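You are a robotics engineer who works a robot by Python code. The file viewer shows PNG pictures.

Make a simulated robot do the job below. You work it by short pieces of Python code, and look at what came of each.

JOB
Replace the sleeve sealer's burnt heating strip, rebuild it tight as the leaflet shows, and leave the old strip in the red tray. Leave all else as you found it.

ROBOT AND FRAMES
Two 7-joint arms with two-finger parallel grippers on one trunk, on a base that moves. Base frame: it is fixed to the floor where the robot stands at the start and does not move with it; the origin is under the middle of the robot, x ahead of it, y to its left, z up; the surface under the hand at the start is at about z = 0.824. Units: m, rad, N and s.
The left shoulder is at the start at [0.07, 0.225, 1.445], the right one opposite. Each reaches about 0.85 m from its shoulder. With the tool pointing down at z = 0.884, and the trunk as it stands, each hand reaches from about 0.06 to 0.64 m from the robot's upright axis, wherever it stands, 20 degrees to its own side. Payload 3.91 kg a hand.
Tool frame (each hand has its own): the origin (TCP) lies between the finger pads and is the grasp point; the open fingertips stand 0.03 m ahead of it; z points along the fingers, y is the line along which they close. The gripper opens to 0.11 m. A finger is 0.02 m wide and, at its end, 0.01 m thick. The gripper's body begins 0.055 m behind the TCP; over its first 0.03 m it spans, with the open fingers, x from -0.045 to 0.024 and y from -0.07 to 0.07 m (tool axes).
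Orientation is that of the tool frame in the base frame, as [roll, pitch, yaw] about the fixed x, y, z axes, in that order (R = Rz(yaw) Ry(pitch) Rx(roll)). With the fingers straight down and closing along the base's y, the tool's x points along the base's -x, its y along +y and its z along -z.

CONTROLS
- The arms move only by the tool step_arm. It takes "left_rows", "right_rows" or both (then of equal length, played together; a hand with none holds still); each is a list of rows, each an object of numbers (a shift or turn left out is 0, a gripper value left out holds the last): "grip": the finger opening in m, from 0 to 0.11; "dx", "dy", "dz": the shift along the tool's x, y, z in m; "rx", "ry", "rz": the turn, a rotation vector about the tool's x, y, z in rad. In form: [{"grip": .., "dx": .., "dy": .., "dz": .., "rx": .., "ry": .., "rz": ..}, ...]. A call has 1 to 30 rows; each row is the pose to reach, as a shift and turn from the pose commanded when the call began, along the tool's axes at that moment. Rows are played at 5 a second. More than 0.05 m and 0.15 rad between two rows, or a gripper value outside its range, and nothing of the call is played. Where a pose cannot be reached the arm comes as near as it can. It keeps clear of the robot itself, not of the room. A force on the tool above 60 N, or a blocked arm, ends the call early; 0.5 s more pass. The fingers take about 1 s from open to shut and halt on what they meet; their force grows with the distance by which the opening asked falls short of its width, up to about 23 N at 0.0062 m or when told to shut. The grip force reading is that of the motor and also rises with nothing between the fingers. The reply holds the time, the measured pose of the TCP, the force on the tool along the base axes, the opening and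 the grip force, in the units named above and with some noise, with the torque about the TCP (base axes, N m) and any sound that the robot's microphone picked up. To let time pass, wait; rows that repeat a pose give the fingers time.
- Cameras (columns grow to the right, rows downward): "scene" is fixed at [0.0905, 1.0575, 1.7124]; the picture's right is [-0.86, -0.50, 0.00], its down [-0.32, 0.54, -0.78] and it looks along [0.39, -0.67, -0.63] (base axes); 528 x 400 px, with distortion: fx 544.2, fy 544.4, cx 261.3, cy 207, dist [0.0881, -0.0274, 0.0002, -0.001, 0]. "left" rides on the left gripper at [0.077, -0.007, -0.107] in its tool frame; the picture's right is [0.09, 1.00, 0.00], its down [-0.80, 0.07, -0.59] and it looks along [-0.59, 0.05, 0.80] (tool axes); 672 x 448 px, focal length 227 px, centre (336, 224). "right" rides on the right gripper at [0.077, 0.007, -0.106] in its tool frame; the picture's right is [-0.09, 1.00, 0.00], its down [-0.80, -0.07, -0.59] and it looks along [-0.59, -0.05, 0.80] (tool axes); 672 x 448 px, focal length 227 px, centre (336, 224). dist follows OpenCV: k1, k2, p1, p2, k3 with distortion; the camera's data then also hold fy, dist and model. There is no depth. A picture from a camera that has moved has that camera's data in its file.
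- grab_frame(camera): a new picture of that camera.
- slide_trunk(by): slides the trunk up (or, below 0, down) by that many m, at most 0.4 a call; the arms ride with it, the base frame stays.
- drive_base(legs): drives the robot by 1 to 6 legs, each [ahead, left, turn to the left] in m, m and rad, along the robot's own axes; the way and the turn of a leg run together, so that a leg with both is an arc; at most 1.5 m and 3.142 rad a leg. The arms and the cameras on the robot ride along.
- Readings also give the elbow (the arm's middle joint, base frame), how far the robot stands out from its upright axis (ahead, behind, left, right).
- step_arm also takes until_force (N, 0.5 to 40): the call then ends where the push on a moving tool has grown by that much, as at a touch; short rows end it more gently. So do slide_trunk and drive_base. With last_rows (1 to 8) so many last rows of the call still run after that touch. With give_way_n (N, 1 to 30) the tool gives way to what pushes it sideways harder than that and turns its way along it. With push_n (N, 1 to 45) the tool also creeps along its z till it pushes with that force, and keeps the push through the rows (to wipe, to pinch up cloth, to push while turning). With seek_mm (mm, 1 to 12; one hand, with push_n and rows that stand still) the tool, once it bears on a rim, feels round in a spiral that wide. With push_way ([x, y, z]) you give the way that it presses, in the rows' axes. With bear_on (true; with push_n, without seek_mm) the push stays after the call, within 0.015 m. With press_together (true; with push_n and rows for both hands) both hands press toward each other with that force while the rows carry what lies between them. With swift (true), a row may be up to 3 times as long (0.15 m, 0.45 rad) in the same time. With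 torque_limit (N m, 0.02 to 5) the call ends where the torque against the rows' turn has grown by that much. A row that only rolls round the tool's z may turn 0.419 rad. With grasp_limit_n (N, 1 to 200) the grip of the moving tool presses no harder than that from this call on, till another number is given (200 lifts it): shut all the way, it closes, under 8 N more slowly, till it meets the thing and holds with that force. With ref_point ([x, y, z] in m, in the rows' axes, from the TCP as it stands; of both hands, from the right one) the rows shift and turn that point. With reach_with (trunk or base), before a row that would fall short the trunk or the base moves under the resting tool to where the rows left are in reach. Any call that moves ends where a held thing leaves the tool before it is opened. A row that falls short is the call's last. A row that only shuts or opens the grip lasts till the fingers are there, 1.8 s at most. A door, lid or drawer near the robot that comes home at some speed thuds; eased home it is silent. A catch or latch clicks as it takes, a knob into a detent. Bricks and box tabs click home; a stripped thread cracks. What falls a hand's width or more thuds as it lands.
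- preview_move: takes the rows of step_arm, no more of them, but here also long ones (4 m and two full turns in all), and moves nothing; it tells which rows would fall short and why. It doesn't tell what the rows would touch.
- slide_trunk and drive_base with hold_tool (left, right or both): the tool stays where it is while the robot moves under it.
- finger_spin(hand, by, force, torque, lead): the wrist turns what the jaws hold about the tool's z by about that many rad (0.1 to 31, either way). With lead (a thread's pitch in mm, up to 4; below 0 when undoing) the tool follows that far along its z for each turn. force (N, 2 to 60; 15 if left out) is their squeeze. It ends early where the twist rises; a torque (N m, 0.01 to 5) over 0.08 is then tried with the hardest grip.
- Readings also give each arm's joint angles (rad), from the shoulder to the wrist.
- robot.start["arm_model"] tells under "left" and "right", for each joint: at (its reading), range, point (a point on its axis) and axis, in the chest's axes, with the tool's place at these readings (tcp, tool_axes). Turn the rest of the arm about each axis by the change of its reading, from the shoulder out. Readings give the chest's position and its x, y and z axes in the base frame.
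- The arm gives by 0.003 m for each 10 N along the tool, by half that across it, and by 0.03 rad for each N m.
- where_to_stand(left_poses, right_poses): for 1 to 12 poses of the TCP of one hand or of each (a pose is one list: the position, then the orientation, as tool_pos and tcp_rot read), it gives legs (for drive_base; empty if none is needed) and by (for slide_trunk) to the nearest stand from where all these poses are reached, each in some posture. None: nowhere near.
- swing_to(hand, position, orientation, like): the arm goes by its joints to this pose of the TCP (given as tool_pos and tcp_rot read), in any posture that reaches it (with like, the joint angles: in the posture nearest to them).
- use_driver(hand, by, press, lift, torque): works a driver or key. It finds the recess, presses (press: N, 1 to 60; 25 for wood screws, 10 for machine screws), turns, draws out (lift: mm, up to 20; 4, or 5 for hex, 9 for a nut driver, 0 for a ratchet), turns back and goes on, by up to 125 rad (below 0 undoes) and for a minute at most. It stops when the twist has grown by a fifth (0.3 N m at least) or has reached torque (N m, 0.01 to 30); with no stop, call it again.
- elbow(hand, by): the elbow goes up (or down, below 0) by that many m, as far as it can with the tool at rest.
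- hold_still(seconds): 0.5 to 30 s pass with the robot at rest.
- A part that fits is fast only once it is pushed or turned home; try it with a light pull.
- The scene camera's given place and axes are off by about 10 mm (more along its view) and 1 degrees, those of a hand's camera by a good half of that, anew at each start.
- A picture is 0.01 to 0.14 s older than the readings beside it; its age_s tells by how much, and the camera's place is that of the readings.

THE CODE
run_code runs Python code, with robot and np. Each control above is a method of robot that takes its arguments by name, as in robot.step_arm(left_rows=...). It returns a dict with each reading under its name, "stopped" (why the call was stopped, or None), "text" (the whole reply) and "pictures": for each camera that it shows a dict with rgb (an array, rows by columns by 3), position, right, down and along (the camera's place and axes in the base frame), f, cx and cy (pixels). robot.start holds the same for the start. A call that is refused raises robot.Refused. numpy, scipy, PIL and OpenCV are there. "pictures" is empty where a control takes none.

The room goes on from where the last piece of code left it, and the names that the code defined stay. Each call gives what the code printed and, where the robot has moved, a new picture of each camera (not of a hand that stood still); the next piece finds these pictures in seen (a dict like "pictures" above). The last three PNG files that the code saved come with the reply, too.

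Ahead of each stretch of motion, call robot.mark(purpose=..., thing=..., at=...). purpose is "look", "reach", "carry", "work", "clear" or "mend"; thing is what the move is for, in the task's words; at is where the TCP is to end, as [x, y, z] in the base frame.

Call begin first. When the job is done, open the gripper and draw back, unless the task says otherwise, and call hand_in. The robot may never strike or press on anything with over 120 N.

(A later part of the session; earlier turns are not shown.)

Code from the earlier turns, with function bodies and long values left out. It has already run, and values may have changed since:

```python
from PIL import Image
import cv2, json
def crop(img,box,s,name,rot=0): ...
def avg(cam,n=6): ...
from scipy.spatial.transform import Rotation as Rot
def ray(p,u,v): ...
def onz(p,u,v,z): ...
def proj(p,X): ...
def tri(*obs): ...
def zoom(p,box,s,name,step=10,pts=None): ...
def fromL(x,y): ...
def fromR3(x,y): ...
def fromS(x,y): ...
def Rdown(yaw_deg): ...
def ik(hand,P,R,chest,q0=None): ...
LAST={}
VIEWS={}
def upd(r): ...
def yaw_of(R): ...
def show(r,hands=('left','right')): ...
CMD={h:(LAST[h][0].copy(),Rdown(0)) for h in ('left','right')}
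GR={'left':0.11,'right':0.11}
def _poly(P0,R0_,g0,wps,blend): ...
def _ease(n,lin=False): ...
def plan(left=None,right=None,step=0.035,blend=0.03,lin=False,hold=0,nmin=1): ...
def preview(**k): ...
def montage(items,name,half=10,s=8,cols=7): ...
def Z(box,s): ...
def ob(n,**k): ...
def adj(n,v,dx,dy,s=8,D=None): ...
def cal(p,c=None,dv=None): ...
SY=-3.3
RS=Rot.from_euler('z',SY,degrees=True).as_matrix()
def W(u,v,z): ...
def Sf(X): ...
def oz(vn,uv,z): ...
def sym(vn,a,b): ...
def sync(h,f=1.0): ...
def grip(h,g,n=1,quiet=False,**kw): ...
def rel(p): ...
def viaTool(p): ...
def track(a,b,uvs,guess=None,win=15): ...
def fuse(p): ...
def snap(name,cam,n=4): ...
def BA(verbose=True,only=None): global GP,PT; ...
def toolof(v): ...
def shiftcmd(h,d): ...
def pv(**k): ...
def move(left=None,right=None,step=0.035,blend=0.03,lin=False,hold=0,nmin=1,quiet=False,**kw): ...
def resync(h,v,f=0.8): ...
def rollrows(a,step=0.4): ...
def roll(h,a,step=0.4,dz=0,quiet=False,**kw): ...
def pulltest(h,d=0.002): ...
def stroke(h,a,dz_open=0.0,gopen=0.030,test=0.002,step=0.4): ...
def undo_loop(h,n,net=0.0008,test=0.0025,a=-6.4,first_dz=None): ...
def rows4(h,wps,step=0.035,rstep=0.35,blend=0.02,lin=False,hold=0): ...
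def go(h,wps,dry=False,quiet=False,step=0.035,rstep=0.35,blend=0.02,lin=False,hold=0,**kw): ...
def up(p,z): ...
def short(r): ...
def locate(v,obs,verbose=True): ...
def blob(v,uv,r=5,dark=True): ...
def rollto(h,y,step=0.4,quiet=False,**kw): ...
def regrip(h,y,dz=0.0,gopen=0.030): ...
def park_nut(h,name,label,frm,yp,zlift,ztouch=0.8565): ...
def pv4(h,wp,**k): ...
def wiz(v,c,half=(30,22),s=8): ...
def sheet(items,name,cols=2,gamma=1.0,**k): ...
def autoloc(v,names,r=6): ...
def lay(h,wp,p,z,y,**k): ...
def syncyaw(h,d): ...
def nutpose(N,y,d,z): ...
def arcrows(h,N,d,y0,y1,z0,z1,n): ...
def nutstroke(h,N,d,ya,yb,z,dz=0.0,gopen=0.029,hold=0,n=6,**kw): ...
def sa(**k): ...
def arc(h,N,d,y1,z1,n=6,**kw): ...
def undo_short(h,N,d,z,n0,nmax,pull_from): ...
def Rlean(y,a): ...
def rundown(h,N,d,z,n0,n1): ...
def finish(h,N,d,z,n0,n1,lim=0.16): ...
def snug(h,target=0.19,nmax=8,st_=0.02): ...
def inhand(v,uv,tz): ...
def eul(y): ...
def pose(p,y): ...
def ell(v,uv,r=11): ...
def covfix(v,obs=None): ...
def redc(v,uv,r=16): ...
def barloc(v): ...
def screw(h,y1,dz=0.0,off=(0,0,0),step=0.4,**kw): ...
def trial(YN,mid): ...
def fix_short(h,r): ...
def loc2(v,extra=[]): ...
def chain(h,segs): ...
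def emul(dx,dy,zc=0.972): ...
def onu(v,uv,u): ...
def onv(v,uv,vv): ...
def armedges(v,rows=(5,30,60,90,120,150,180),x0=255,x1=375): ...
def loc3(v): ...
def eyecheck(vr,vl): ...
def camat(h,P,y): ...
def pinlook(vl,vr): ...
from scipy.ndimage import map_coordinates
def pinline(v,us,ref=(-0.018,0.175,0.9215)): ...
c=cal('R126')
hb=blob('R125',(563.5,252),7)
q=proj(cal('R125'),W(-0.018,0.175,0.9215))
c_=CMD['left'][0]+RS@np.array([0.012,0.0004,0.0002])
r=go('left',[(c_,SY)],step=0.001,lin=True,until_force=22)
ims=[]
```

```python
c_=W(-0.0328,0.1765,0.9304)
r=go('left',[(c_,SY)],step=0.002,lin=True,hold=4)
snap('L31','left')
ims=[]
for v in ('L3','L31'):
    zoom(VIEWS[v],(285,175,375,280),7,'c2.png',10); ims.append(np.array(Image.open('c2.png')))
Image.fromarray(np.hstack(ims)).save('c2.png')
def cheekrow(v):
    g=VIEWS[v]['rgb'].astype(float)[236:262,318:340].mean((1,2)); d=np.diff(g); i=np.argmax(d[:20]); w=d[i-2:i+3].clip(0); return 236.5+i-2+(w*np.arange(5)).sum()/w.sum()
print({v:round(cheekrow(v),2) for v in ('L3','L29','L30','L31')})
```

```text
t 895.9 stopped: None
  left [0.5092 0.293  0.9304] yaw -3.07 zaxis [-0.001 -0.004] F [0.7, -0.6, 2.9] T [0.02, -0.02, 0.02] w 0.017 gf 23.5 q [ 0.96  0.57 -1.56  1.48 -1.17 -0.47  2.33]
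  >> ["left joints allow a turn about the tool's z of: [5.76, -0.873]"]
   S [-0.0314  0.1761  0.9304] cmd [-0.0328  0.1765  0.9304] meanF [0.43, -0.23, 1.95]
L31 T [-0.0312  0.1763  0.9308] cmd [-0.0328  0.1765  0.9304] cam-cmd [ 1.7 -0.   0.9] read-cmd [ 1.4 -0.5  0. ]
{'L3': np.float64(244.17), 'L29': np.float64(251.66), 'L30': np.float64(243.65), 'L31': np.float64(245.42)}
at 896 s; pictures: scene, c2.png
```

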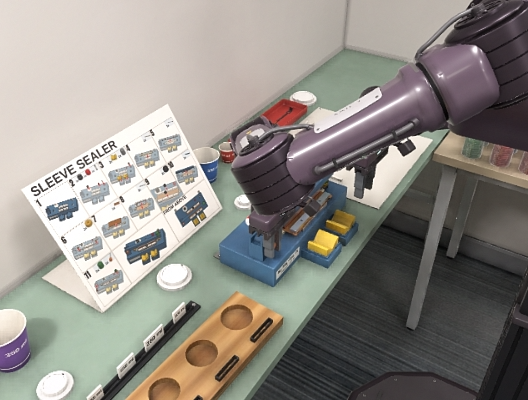

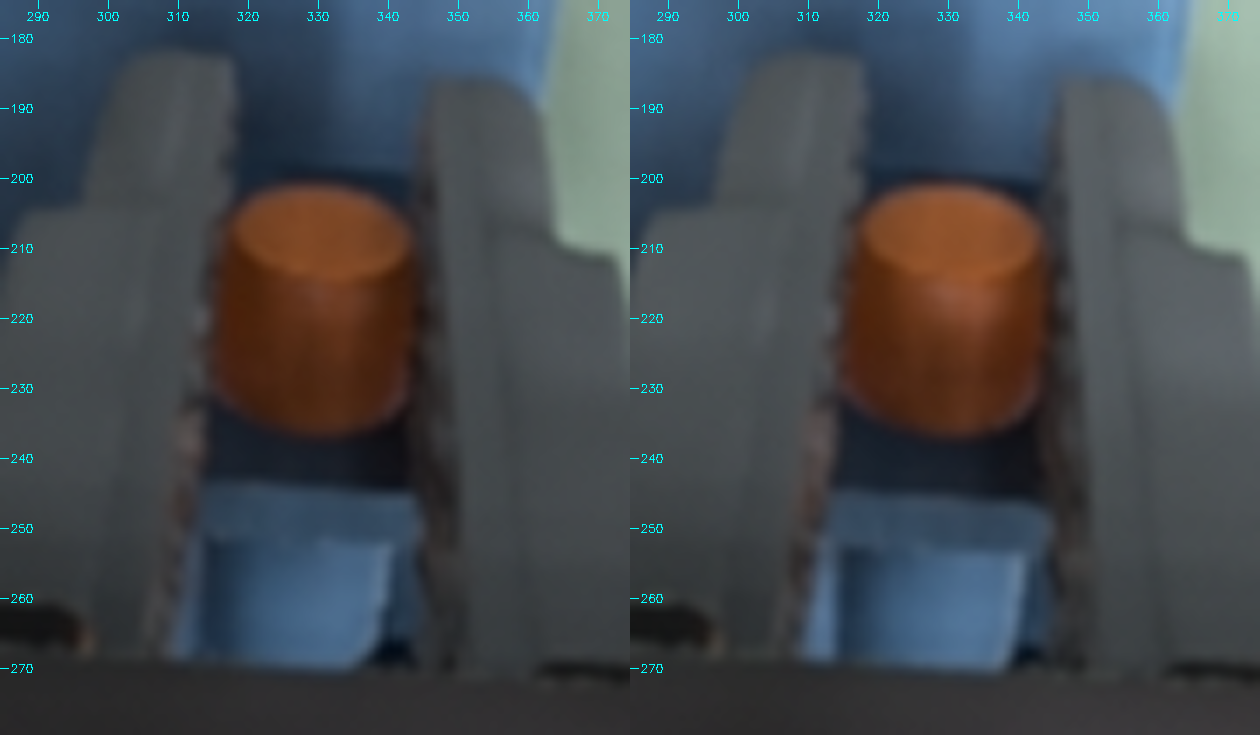

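```python
c_=W(-0.0365,0.1765,0.9304)
r=go('left',[(c_,SY)],step=0.001,lin=True,hold=4,until_force=4)
snap('L32','left'); print(cheekrow('L32'))
zoom(VIEWS['L32'],(285,175,375,280),7,'c2.png',10)
print(r['text'][:600])
```

```text
t 897.7 stopped: None
  left [0.5046 0.2916 0.9302] yaw -3.07 zaxis [-0.    -0.004] F [-0.3, -0.8, 2.2] T [-0.03, -0.04, 0.03] w 0.017 gf 22.7 q [ 0.95  0.58 -1.56  1.49 -1.17 -0.48  2.33]
  >> ["left joints allow a turn about the tool's z of: [5.76, -1.047]"]
   S [-0.0359  0.1744  0.9302] cmd [-0.0365  0.1765  0.9304] meanF [0.25, -0.23, 2.18]
L32 T [-0.0355  0.1748  0.9305] cmd [-0.0365  0.1765  0.9304] cam-cmd [ 1.3 -1.3  0.3] read-cmd [ 0.5 -2.1 -0.2]
250.61078098471987
clock: 897.7
left_tool_pos: [0.5046, 0.2916, 0.9302]
left_tcp_rot: [-3.138, 0.0, 3.088]
left_ft_force: [-0.3, -0.8, 2.2]
left_mean force: [0.25, -0.23, 2.18]
left_torque: [-0.03, -0.04, 0.03]
left_grip_width: 0.017
left_grasp_force: 22.7
left_joint angles: [0.953, 0.576, -1.564, 1.494, -1.168, -0.476, 2.332]
left_elbow: [0.373, 0.5317, 1.2974]
right_tool_pos: [0.3982, 0.0633, 0.9847]
right_tcp_rot: [-3.136, 0.002, 3.035]
right_ft_force: [-0.9, -0.2, -1.4]
right_mean force: [0.0, 0.09, 0.31]
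right_torque: [0.01, 0.02, -0.01]
right_grip_width: 0.0324
right_grasp_force: 0.1
right_joint angles: [-
at 898 s; pictures: scene, left, c2.png
```

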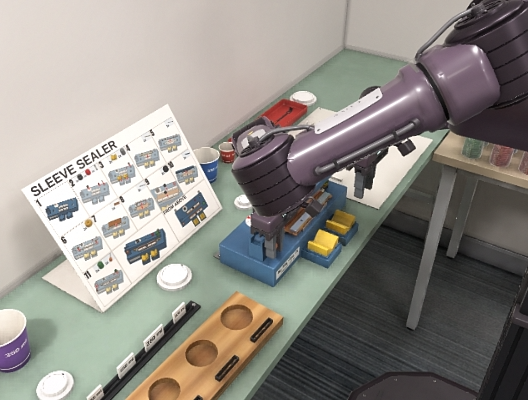

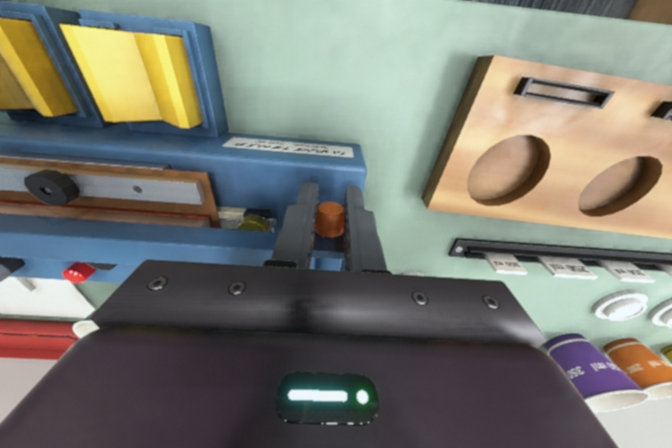

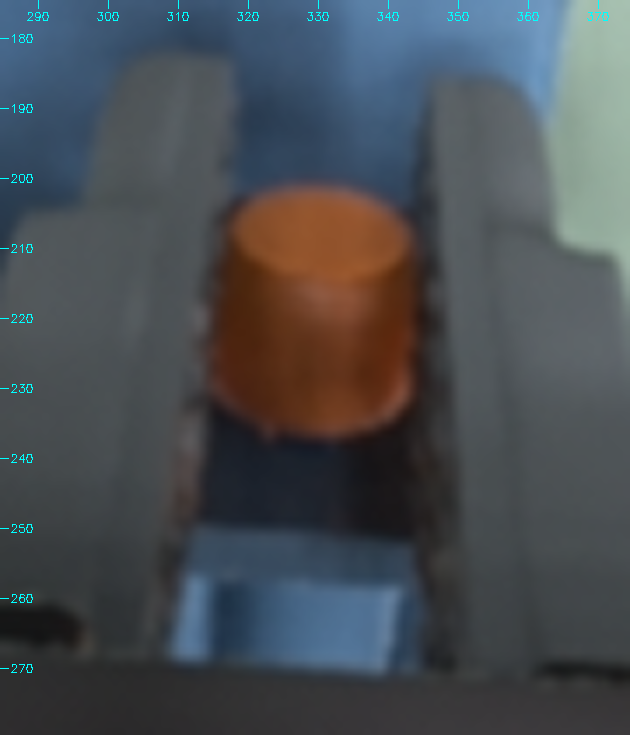

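```python
snap('S9','scene')
zoom(VIEWS['S0'],(15,95,230,320),5,'c1.png',20)
zoom(VIEWS['R124'],(490,280,672,400),6,'c2.png',20)
ims=[]
for v in ('L1','L2','L3'):
    zoom(VIEWS[v],(290,165,370,275),6,'c3.png',10); ims.append(np.array(Image.open('c3.png')))
Image.fromarray(np.hstack(ims)).save('c3.png')
```

```text
at 898 s; pictures: c1.png, c2.png, c3.png
```

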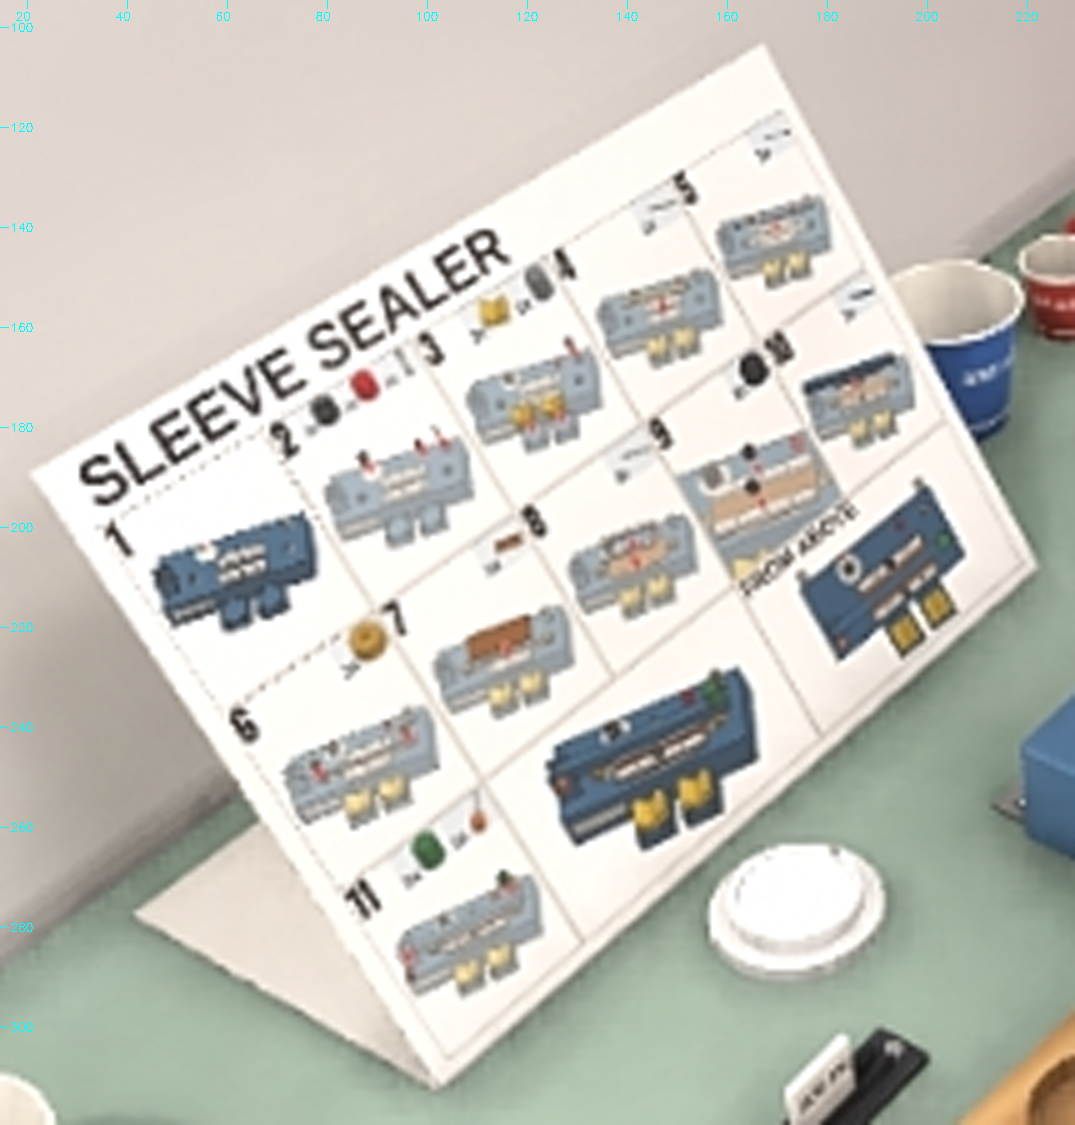

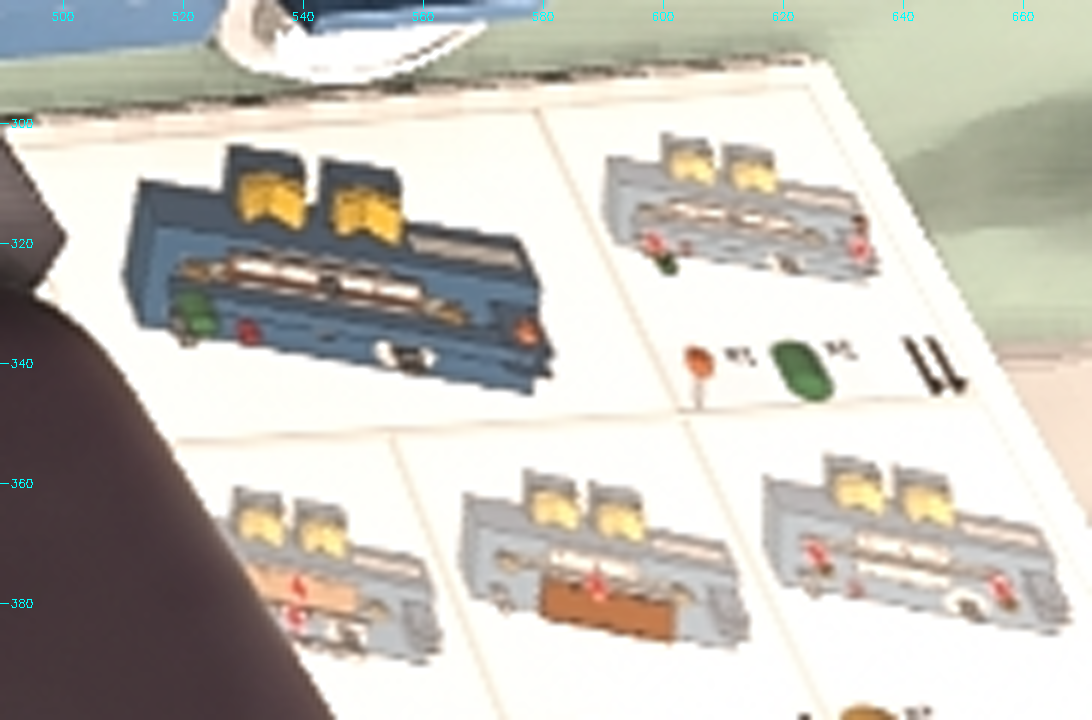

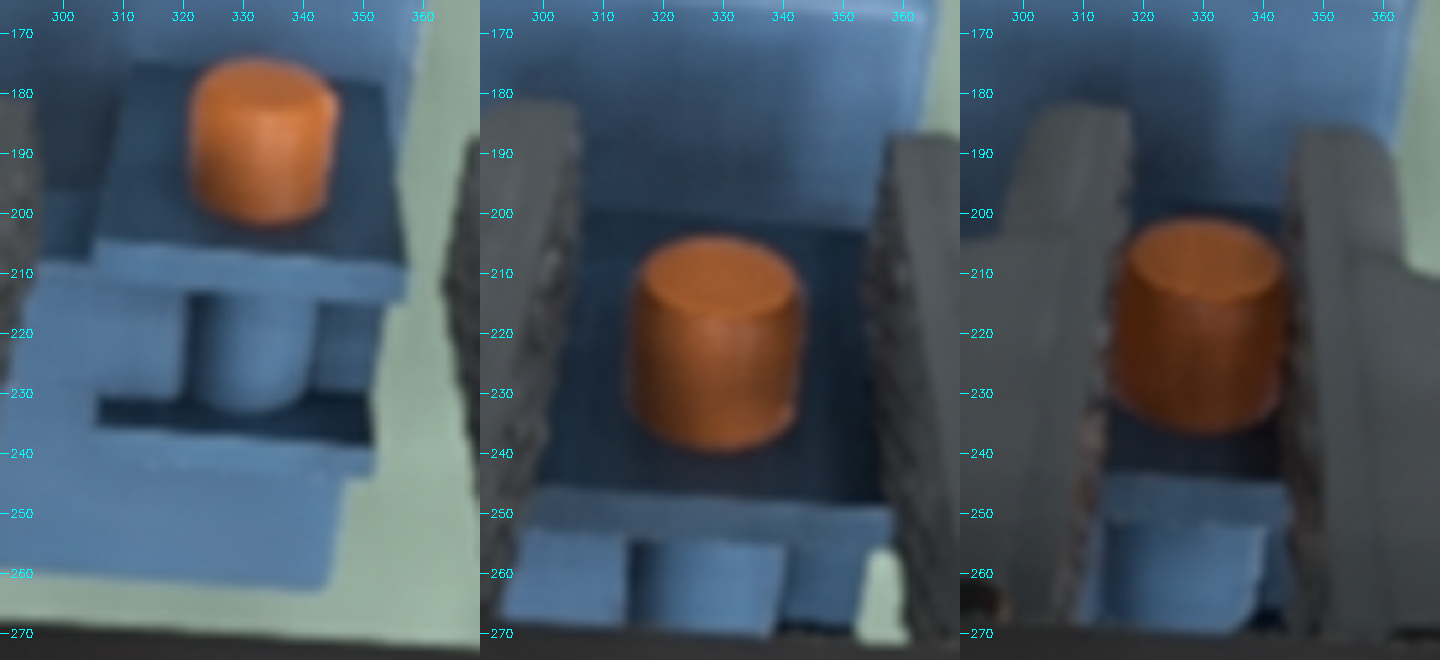

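```python
R0_=CMD['left'][1]; R2=Rot.from_rotvec(RS@np.array([0,-0.018,0])).as_matrix()@R0_
r=move(left=[(W(-0.0295,0.1765,0.9309),R0_),(W(-0.0180,0.1765,0.9312),R2)],step=0.0012,blend=0.001,lin=True,hold=4,until_force=27)
snap('L33','left'); print(cheekrow('L33'))
zoom(VIEWS['L33'],(285,175,375,280),7,'c2.png',10)
```

```text
t 901.9 stopped: None
  left [0.5106 0.2914 0.9305] yaw -3.47 zaxis [-0.009 -0.007] F [-22.5, 0.8, 4.4] T [0.01, 0.18, 0.09] w 0.017 gf 23.4 q [ 0.96  0.55 -1.56  1.44 -1.17 -0.45  2.3 ]
  >> ["left joints allow a turn about the tool's z of: [5.76, -3.84]"]
   S [-0.0299  0.1746  0.9305] err mm [-11.9  -1.9  -0.7] deg [-0.34  1.57 -0.17] meanF [-21.61, 1.0, 4.71]
L33 T [-0.0295  0.175   0.9304] cmd [-0.018   0.1765  0.9312] cam-cmd [-11.1  -0.3  -1. ] read-cmd [-12.   -1.2  -0.7]
242.81472081218274
at 902 s; pictures: scene, left, c2.png
```

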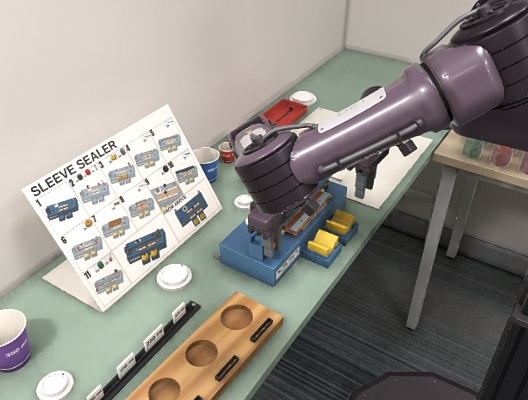

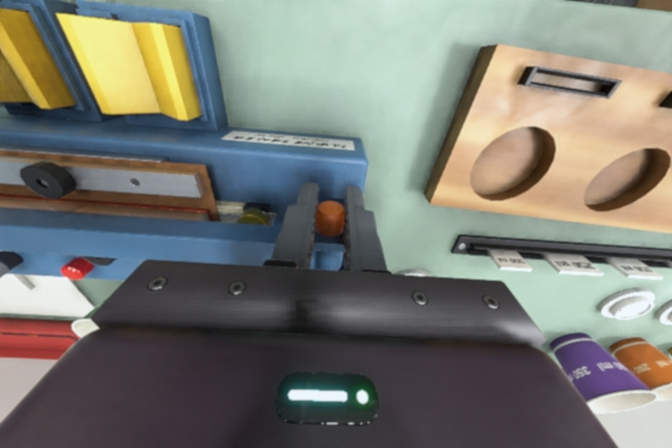

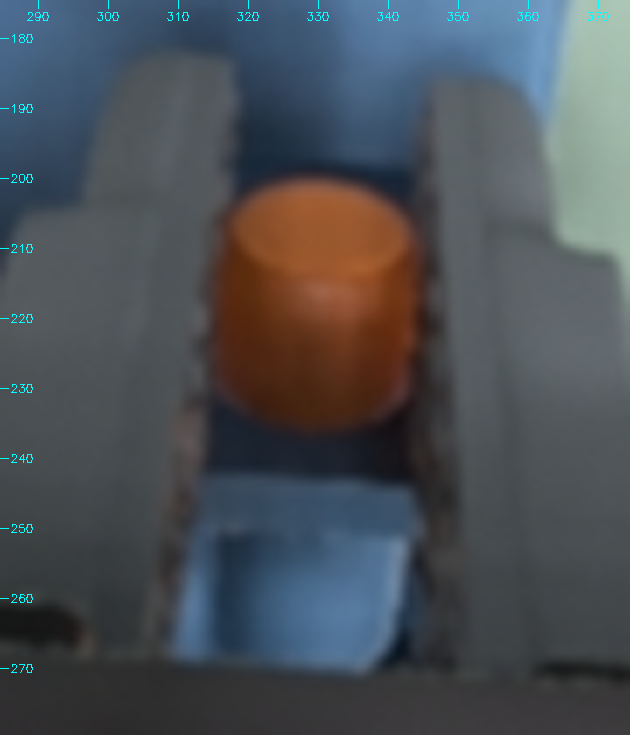

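```python
def pulltrace(us,fmax=1.6,base=None):
    for i,u in enumerate(us):
        r=move(left=[(W(u,0.1765,0.9312),R0_)],step=0.003,lin=True,hold=4,quiet=True)
        p=avg('left',2); p['cam']='left'; VIEWS['tmp']=p; cr=cheekrow('tmp'); f=r.get('left_mean force')
        print('cmd %.4f'%u,'read',Sf(LAST['left'][0]),'F',f,'cheek %.2f'%cr,[l for l in r['text'].split('\n') if 'sound' in l.lower() or 'hear' in l.lower()])
        if f[0]>=fmax: return 'holds'
        if cr>245.0: return 'moves'
print(pulltrace([-0.0285,-0.0295,-0.0302,-0.0309,-0.0316,-0.0323,-0.033,-0.0337]))
```

```text
cmd -0.0285 read [-0.0299  0.1745  0.9305] F [-4.95, 0.61, 3.45] cheek 242.83 []
cmd -0.0295 read [-0.0299  0.1745  0.9305] F [-2.49, 0.18, 1.9] cheek 242.87 []
cmd -0.0302 read [-0.03    0.1744  0.9305] F [-1.22, 0.9, 1.8] cheek 242.94 []
cmd -0.0309 read [-0.03    0.1744  0.9305] F [-0.62, 0.81, 2.37] cheek 242.94 []
cmd -0.0316 read [-0.0301  0.1748  0.9304] F [0.33, -0.36, 1.91] cheek 243.21 []
cmd -0.0323 read [-0.0321  0.1766  0.9297] F [0.62, -0.14, 2.34] cheek 244.73 []
cmd -0.0330 read [-0.0323  0.1769  0.9302] F [0.11, 0.08, -0.14] cheek 246.30 []
moves
at 910 s; pictures: scene
```

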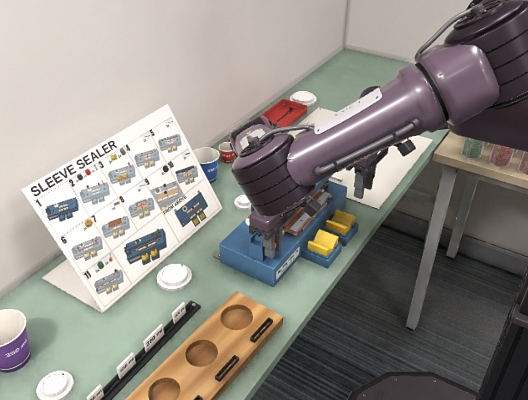

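```python
robot.mark(purpose='work',thing='hinge pin',at=list(map(float,W(-0.079,0.1765,0.9308))))
CMD['left']=(CMD['left'][0],R0_)
r=go('left',[(W(-0.080,0.1765,0.9310),SY)],step=0.005,until_force=8)
pinlook('L34','R129')
for o in pinline('R129',np.arange(-0.048,-0.035,0.002)): print('  ',o)
c=cal('R129'); hb=blob('R129',(563.5,252.5),7); q=proj(c,W(-0.018,0.175,0.9215)); print('hole',hb,q,(np.array(hb)-q)@[0.85,0.527])
ims=[]
for v in ('R125','R129'):
    zoom(VIEWS[v],(440,215,600,300),5,'c2.png',10); ims.append(np.array(Image.open('c2.png')))
Image.fromarray(np.vstack(ims)).save('c2.png')
```

```text
t 913.1 stopped: None
  left [0.4599 0.295  0.9317] yaw -3.24 zaxis [-0.006 -0.003] F [-0.9, -0.3, -0.5] T [0.0, 0.0, 0.0] w 0.017 gf 22.5 q [ 0.92  0.65 -1.59  1.65 -1.16 -0.54  2.41]
  >> ["left joints allow a turn about the tool's z of: [5.76, -0.698]"]
   S [-0.0807  0.1753  0.9317] cmd [-0.08    0.1765  0.931 ] meanF None
L34 T [-0.0801  0.1757  0.9315] cmd [-0.08    0.1765  0.931 ] cam-cmd [ 0.4 -0.3  0.3] read-cmd [-0.8 -1.2  0.7]
R129 T [-0.129  -0.0596  0.9846] cmd [-0.13  -0.06   0.985] cam-cmd [ 1.5  0.7 -0.7] read-cmd [ 0.5  0.  -0.2]
[array([564.5, 253.3]), array([568.8, 246.4]), array([573.4, 239.2]), array([578.2, 231.6]), array([583.2, 223.6])]
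   (np.float64(-0.048), np.float64(-5.1), np.float64(2.6), np.float64(-1.25), np.float64(7.7))
   (np.float64(-0.046), np.float64(-4.8), np.float64(3.0), np.float64(-0.9), np.float64(7.8))
   (np.float64(-0.044), np.float64(-4.7), np.float64(2.5), np.float64(-1.1), np.float64(7.2))
   (np.float64(-0.041999999999999996), np.float64(-4.9), np.float64(2.9), np.float64(-1.0), np.float64(7.8))
   (np.float64(-0.039999999999999994), np.float64(-4.8), np.float64(2.6), np.float64(-1.1), np.float64(7.4))
   (np.float64(-0.03799999999999999), np.float64(-4.4), np.float64(2.8), np.float64(-0.8), np.float64(7.2))
   (np.float64(-0.03599999999999999), np.float64(-4.8), np.float64(2.8), np.float64(-1.0), np.float64(7.6))
hole (np.float64(563.6296296296297), np.float64(252.4814814814815)) [564.4585 253.2876] -1.1293895468762742
at 913 s; pictures: scene, left, c1.png, c2.png
```

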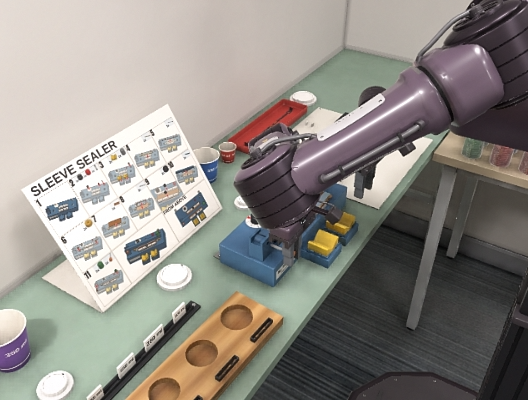

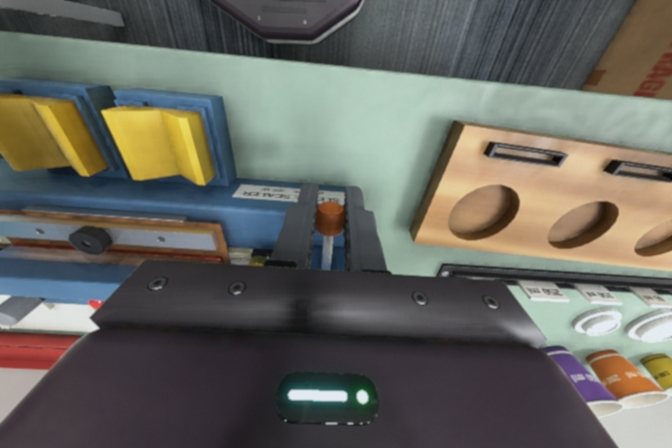

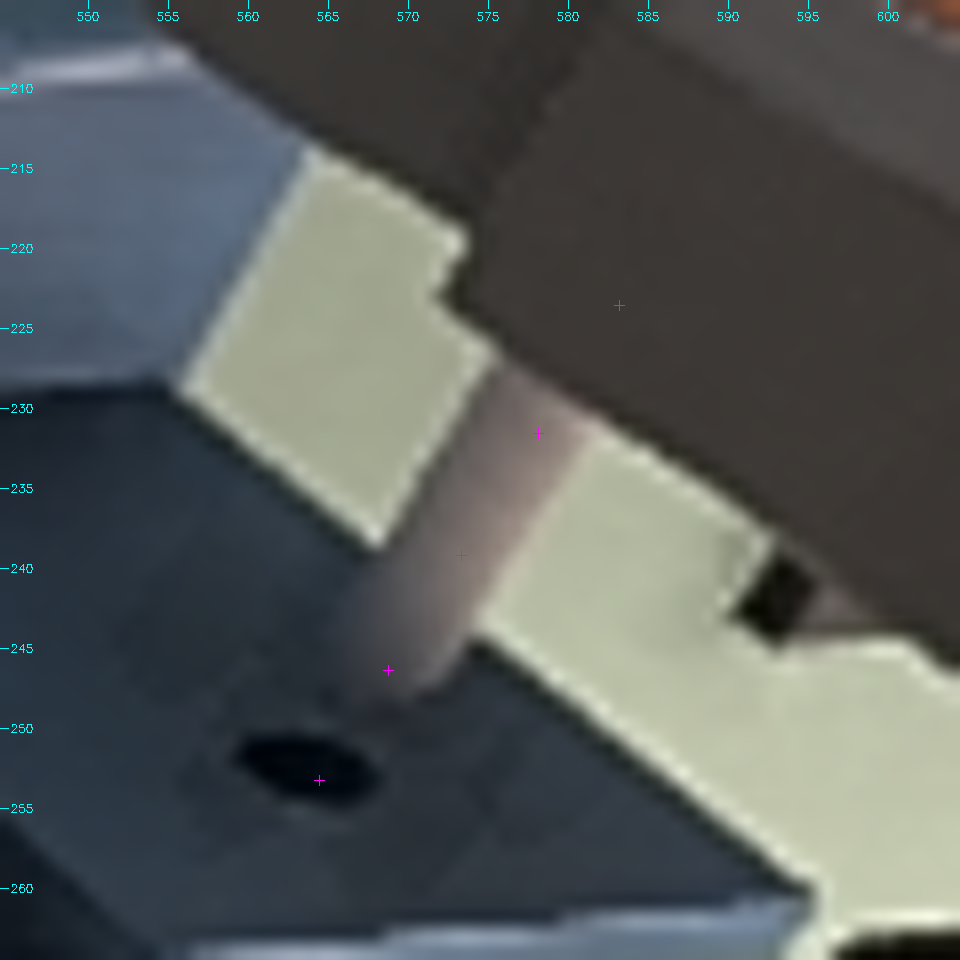

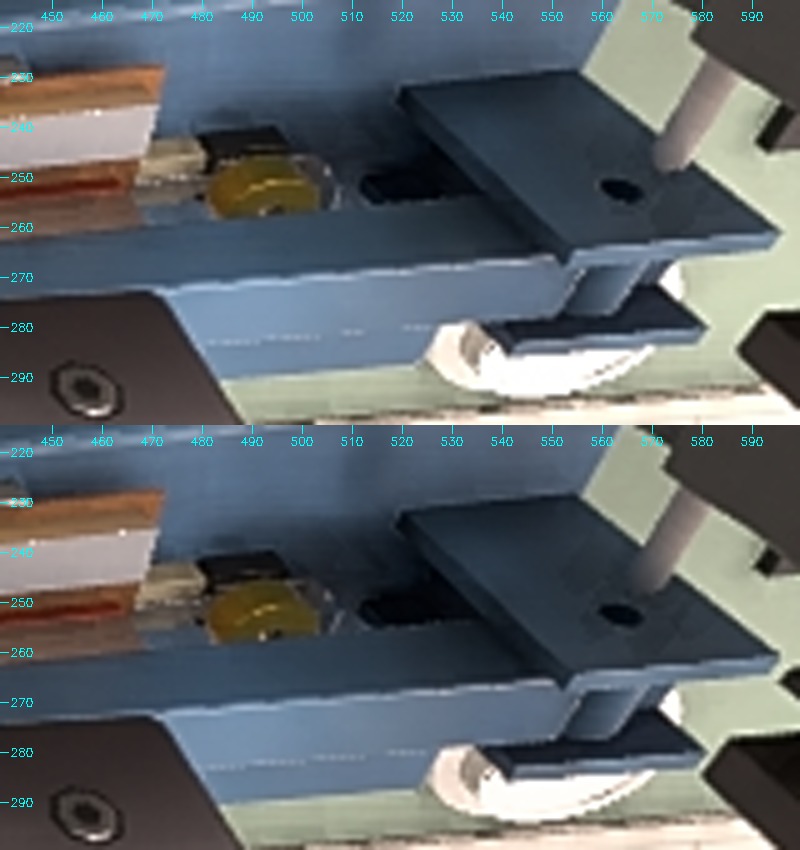

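```python
robot.mark(purpose='work',thing='hinge pin',at=list(map(float,W(-0.030,0.1765,0.931))))
R0_=CMD['left'][1]
r=go('left',[(W(-0.033,0.1768,0.9312),SY)],step=0.004,lin=True,until_force=6)
if not r['stopped']:
    R2=Rot.from_rotvec(RS@np.array([0,-0.017,0])).as_matrix()@R0_
    r=move(left=[(W(-0.030,0.1768,0.9314),R0_),(W(-0.0195,0.1768,0.9318),R2)],step=0.0015,blend=0.001,lin=True,hold=4,until_force=27)
snap('L35','left'); print(cheekrow('L35'))
zoom(VIEWS['L35'],(285,175,375,280),7,'c2.png',10)
```

```text
t 916.0 stopped: None
  left [0.5097 0.2914 0.9297] yaw -3.13 zaxis [-0.006 -0.003] F [0.4, -0.3, -0.4] T [0.04, 0.04, 0.03] w 0.017 gf 23.1 q [ 0.95  0.57 -1.55  1.48 -1.18 -0.47  2.33]
  >> ["left joints allow a turn about the tool's z of: [5.76, -0.873]"]
   S [-0.0308  0.1745  0.9297] cmd [-0.033   0.1768  0.9312] meanF None
t 919.0 stopped: None
  left [0.5112 0.2931 0.9315] yaw -3.41 zaxis [-0.008 -0.001] F [-18.6, 0.6, 1.4] T [0.03, 0.18, 0.06] w 0.017 gf 22.8 q [ 0.96  0.55 -1.55  1.45 -1.18 -0.46  2.31]
  >> ["left joints allow a turn about the tool's z of: [5.76, -3.84]"]
   S [-0.0294  0.1763  0.9315] err mm [-9.9 -0.5 -0.3] deg [-0.01  1.44 -0.11] meanF [-18.59, 0.78, 1.05]
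L35 T [-0.029   0.1756  0.9318] cmd [-0.0195  0.1768  0.9318] cam-cmd [-9.3 -1.4  0.3] read-cmd [-9.9  0.1 -0.3]
242.48270799347472
at 919 s; pictures: scene, left, c2.png
```

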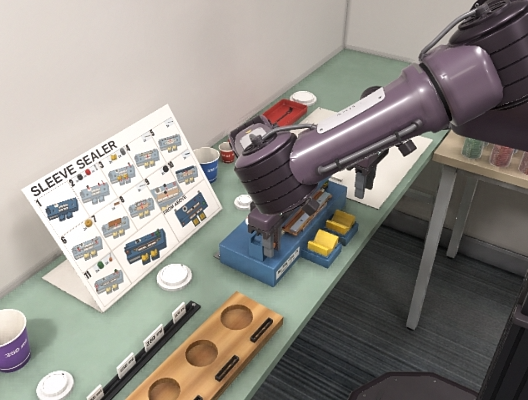

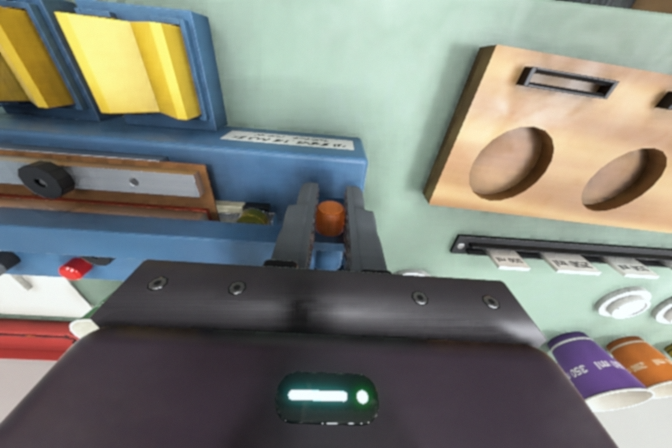

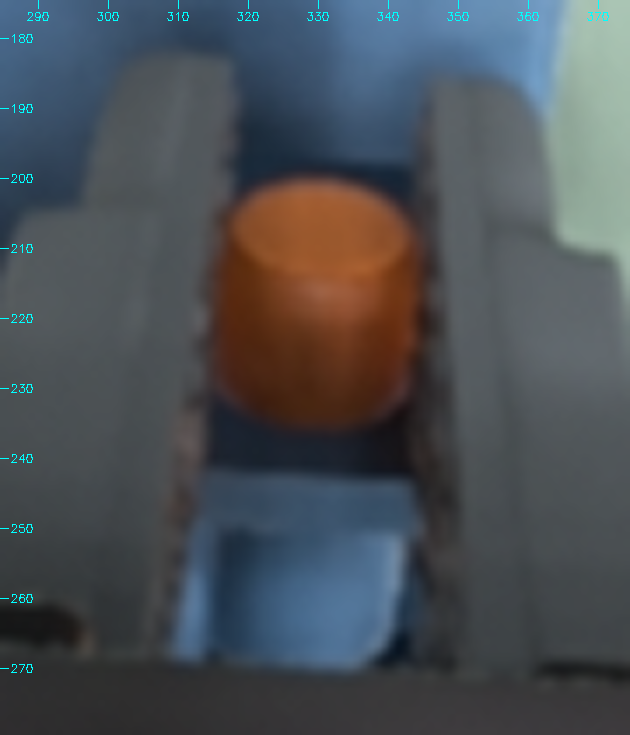

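```python
def pulltrace(us,fmax=1.1,lim=243.9):
    for i,u in enumerate(us):
        r=move(left=[(W(u,0.1768,0.9318),R0_)],step=0.003,lin=True,hold=5,quiet=True)
        p=avg('left',2); p['cam']='left'; VIEWS['tmp']=p; cr=cheekrow('tmp'); f=r.get('left_mean force')
        print('cmd %.4f'%u,'read',Sf(LAST['left'][0]),'F',f,'cheek %.2f'%cr,[l for l in r['text'].split('\n') if 'sound' in l.lower() or 'hear' in l.lower()])
        if f[0]>=fmax: return 'holds'
        if cr>lim: return 'moves'
print(pulltrace([-0.0305,-0.0314,-0.0320,-0.0326,-0.0332]))
```

```text
cmd -0.0305 read [-0.029   0.1761  0.9313] F [-1.3, -0.47, -1.29] cheek 241.32 []
cmd -0.0314 read [-0.029   0.1763  0.9313] F [-0.02, -0.26, -1.23] cheek 241.32 []
cmd -0.0320 read [-0.0292  0.1752  0.933 ] F [0.14, -0.31, -0.96] cheek 241.80 []
cmd -0.0326 read [-0.0302  0.1754  0.9313] F [0.04, 0.0, -0.12] cheek 244.16 []
moves
at 925 s; pictures: scene
```

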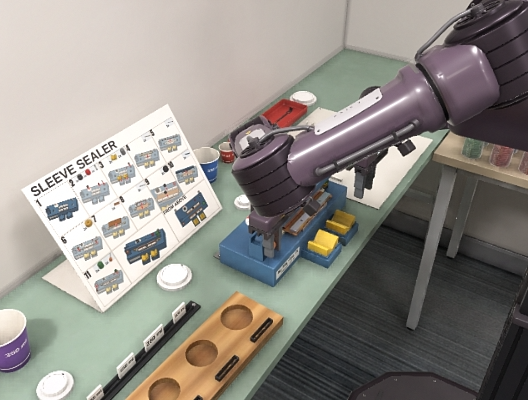

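```python
r=move(left=[(W(-0.0280,0.1766,0.9313),R0_)],step=0.0016,lin=True,hold=3)
p=avg('left',2); p['cam']='left'; VIEWS['tmp']=p; print('cheek',cheekrow('tmp'))
robot.mark(purpose='clear',thing='hinge pin',at=list(map(float,W(-0.12,0.21,1.03))))
r=grip('left',0.034)
snap('L36','left'); snap('R130','right')
ims=[]
for v in ('L2','L36'):
    zoom(VIEWS[v],(290,180,370,275),8,'c2.png',10); ims.append(np.array(Image.open('c2.png')))
Image.fromarray(np.hstack(ims)).save('c2.png'); print(Sf(toolof('L2')[0]))
```

```text
t 926.1 stopped: None
  left [0.5111 0.2921 0.9306] yaw -3.07 zaxis [-0.008 -0.004] F [-4.0, 0.1, -0.3] T [0.01, 0.05, -0.04] w 0.017 gf 22.4 q [ 0.95  0.56 -1.54  1.46 -1.18 -0.47  2.32]
  >> ["left joints allow a turn about the tool's z of: [5.76, -0.873]"]
   S [-0.0295  0.1753  0.9306] err mm [-1.5 -1.3 -0.7] deg [-0.24  0.47  0.23] meanF [-3.78, 0.28, 0.11]
cheek 242.65625
t 928.4 stopped: None
  left [0.5101 0.2939 0.936 ] yaw -3.01 zaxis [-0.003 -0.001] F [0.2, 0.3, -0.6] T [-0.01, 0.02, -0.01] w 0.0337 gf 0.1 q [ 0.96  0.57 -1.54  1.48 -1.19 -0.48  2.33]
  >> ["left joints allow a turn about the tool's z of: [5.76, -0.873]"]
L36 T [-0.0297  0.1761  0.9362] cmd [-0.028   0.1766  0.9313] cam-cmd [-1.  -1.5  5. ] read-cmd [-2.5  0.6  4.7]
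R130 T [-0.1289 -0.0601  0.9877] cmd [-0.13  -0.06   0.985] cam-cmd [ 1.1 -0.8  2.1] read-cmd [1.1 0.4 3.3]
[-0.0328  0.1759  0.9305]
at 928 s; pictures: scene, left, c2.png
```

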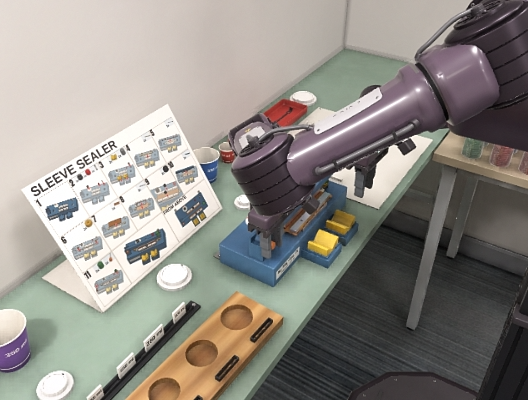

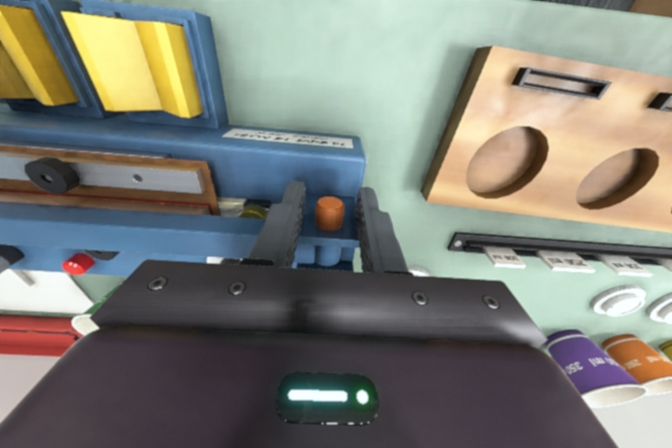

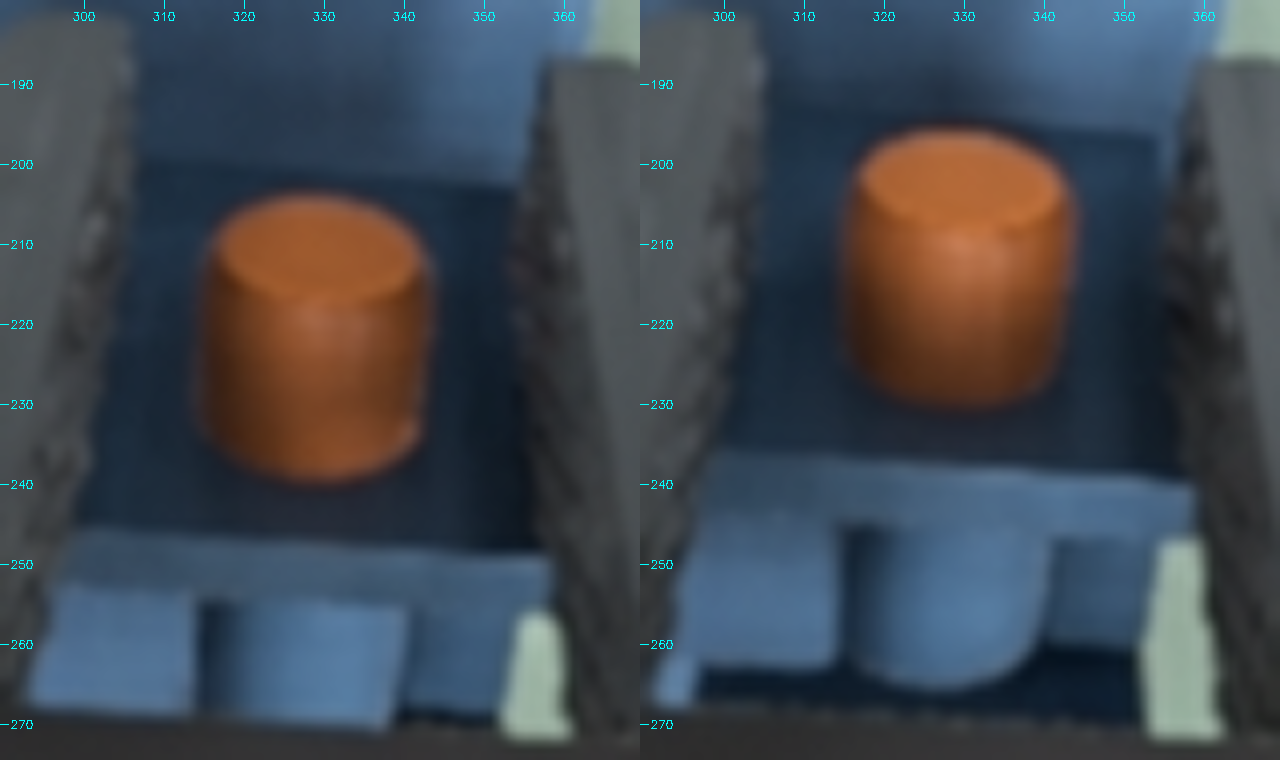

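```python
CMD['left']=(LAST['left'][0].copy(),R0_); GR['left']=0.034
CMD['right']=(LAST['right'][0].copy(),CMD['right'][1])
pl=CMD['left'][0]
L=[(pl+RS@np.array([-0.008,0,0.03]),R0_,0.036),(W(-0.055,0.185,1.0),R0_,0.06),(W(-0.125,0.21,1.04),R0_,0.08)]
Rr=[(W(-0.145,-0.085,1.02),CMD['right'][1],0.08)]
print(pv(left=L,right=Rr,step=0.025,blend=0.015))
if 'every row' in pv(left=L,right=Rr,step=0.025,blend=0.015):
    r=move(left=L,right=Rr,step=0.025,blend=0.015)
    snap('L37','left'); snap('R131','right'); snap('S10','scene')
    Image.fromarray(np.hstack([cv2.resize(VIEWS[v]['rgb'],None,fx=1.4,fy=1.4,interpolation=cv2.INTER_CUBIC) for v in ('S0','S10')])).save('c1.png')
    Image.fromarray(np.vstack([cv2.resize(VIEWS[v]['rgb'][60:330,0:460],None,fx=2.4,fy=2.4,interpolation=cv2.INTER_CUBIC) for v in ('L0','L37')])).save('c2.png')
```

```text
every row is in reach
t 932.2 stopped: None
  left [0.4212 0.3308 1.0328] yaw -2.90 zaxis [-0.002 -0.003] F [0.8, -0.6, 0.3] T [0.01, 0.0, 0.0] w 0.0796 gf 0.1 q [ 1.2   0.87 -1.71  2.09 -1.31 -0.42  2.7 ]
  right [0.3803 0.0394 1.0181] yaw -5.82 zaxis [-0.005 -0.007] F [0.6, 0.0, -0.3] T [-0.02, 0.02, -0.02] w 0.0799 gf 0.1 q [-0.37  0.29 -0.52  2.19  0.28 -1.74  0.41]
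  >> ["left joints allow a turn about the tool's z of: [5.934, -0.349]", "right joints allow a turn about the tool's z of: [3.142, 0.0]"]
   S [-0.1214  0.2088  1.0328] err mm [ 3.6 -1.2 -7.2] deg [-0.2   0.13  0.4 ] meanF None
   S [-0.1455 -0.0845  1.0181] err mm [-0.5  0.5 -1.9] deg [-0.41  0.27  0.18] meanF None
L37 T [-0.1208  0.2095  1.0338] cmd [-0.125  0.21   1.04 ] cam-cmd [ 4.8 -0.1 -5.3] read-cmd [ 3.5 -1.4 -7.2]
R131 T [-0.1459 -0.0852  1.0174] cmd [-0.145 -0.085  1.02 ] cam-cmd [-1.4 -0.8 -3.3] read-cmd [-0.5  0.5 -1.9]
at 932 s; pictures: scene, right, left, c1.png, c2.png
```

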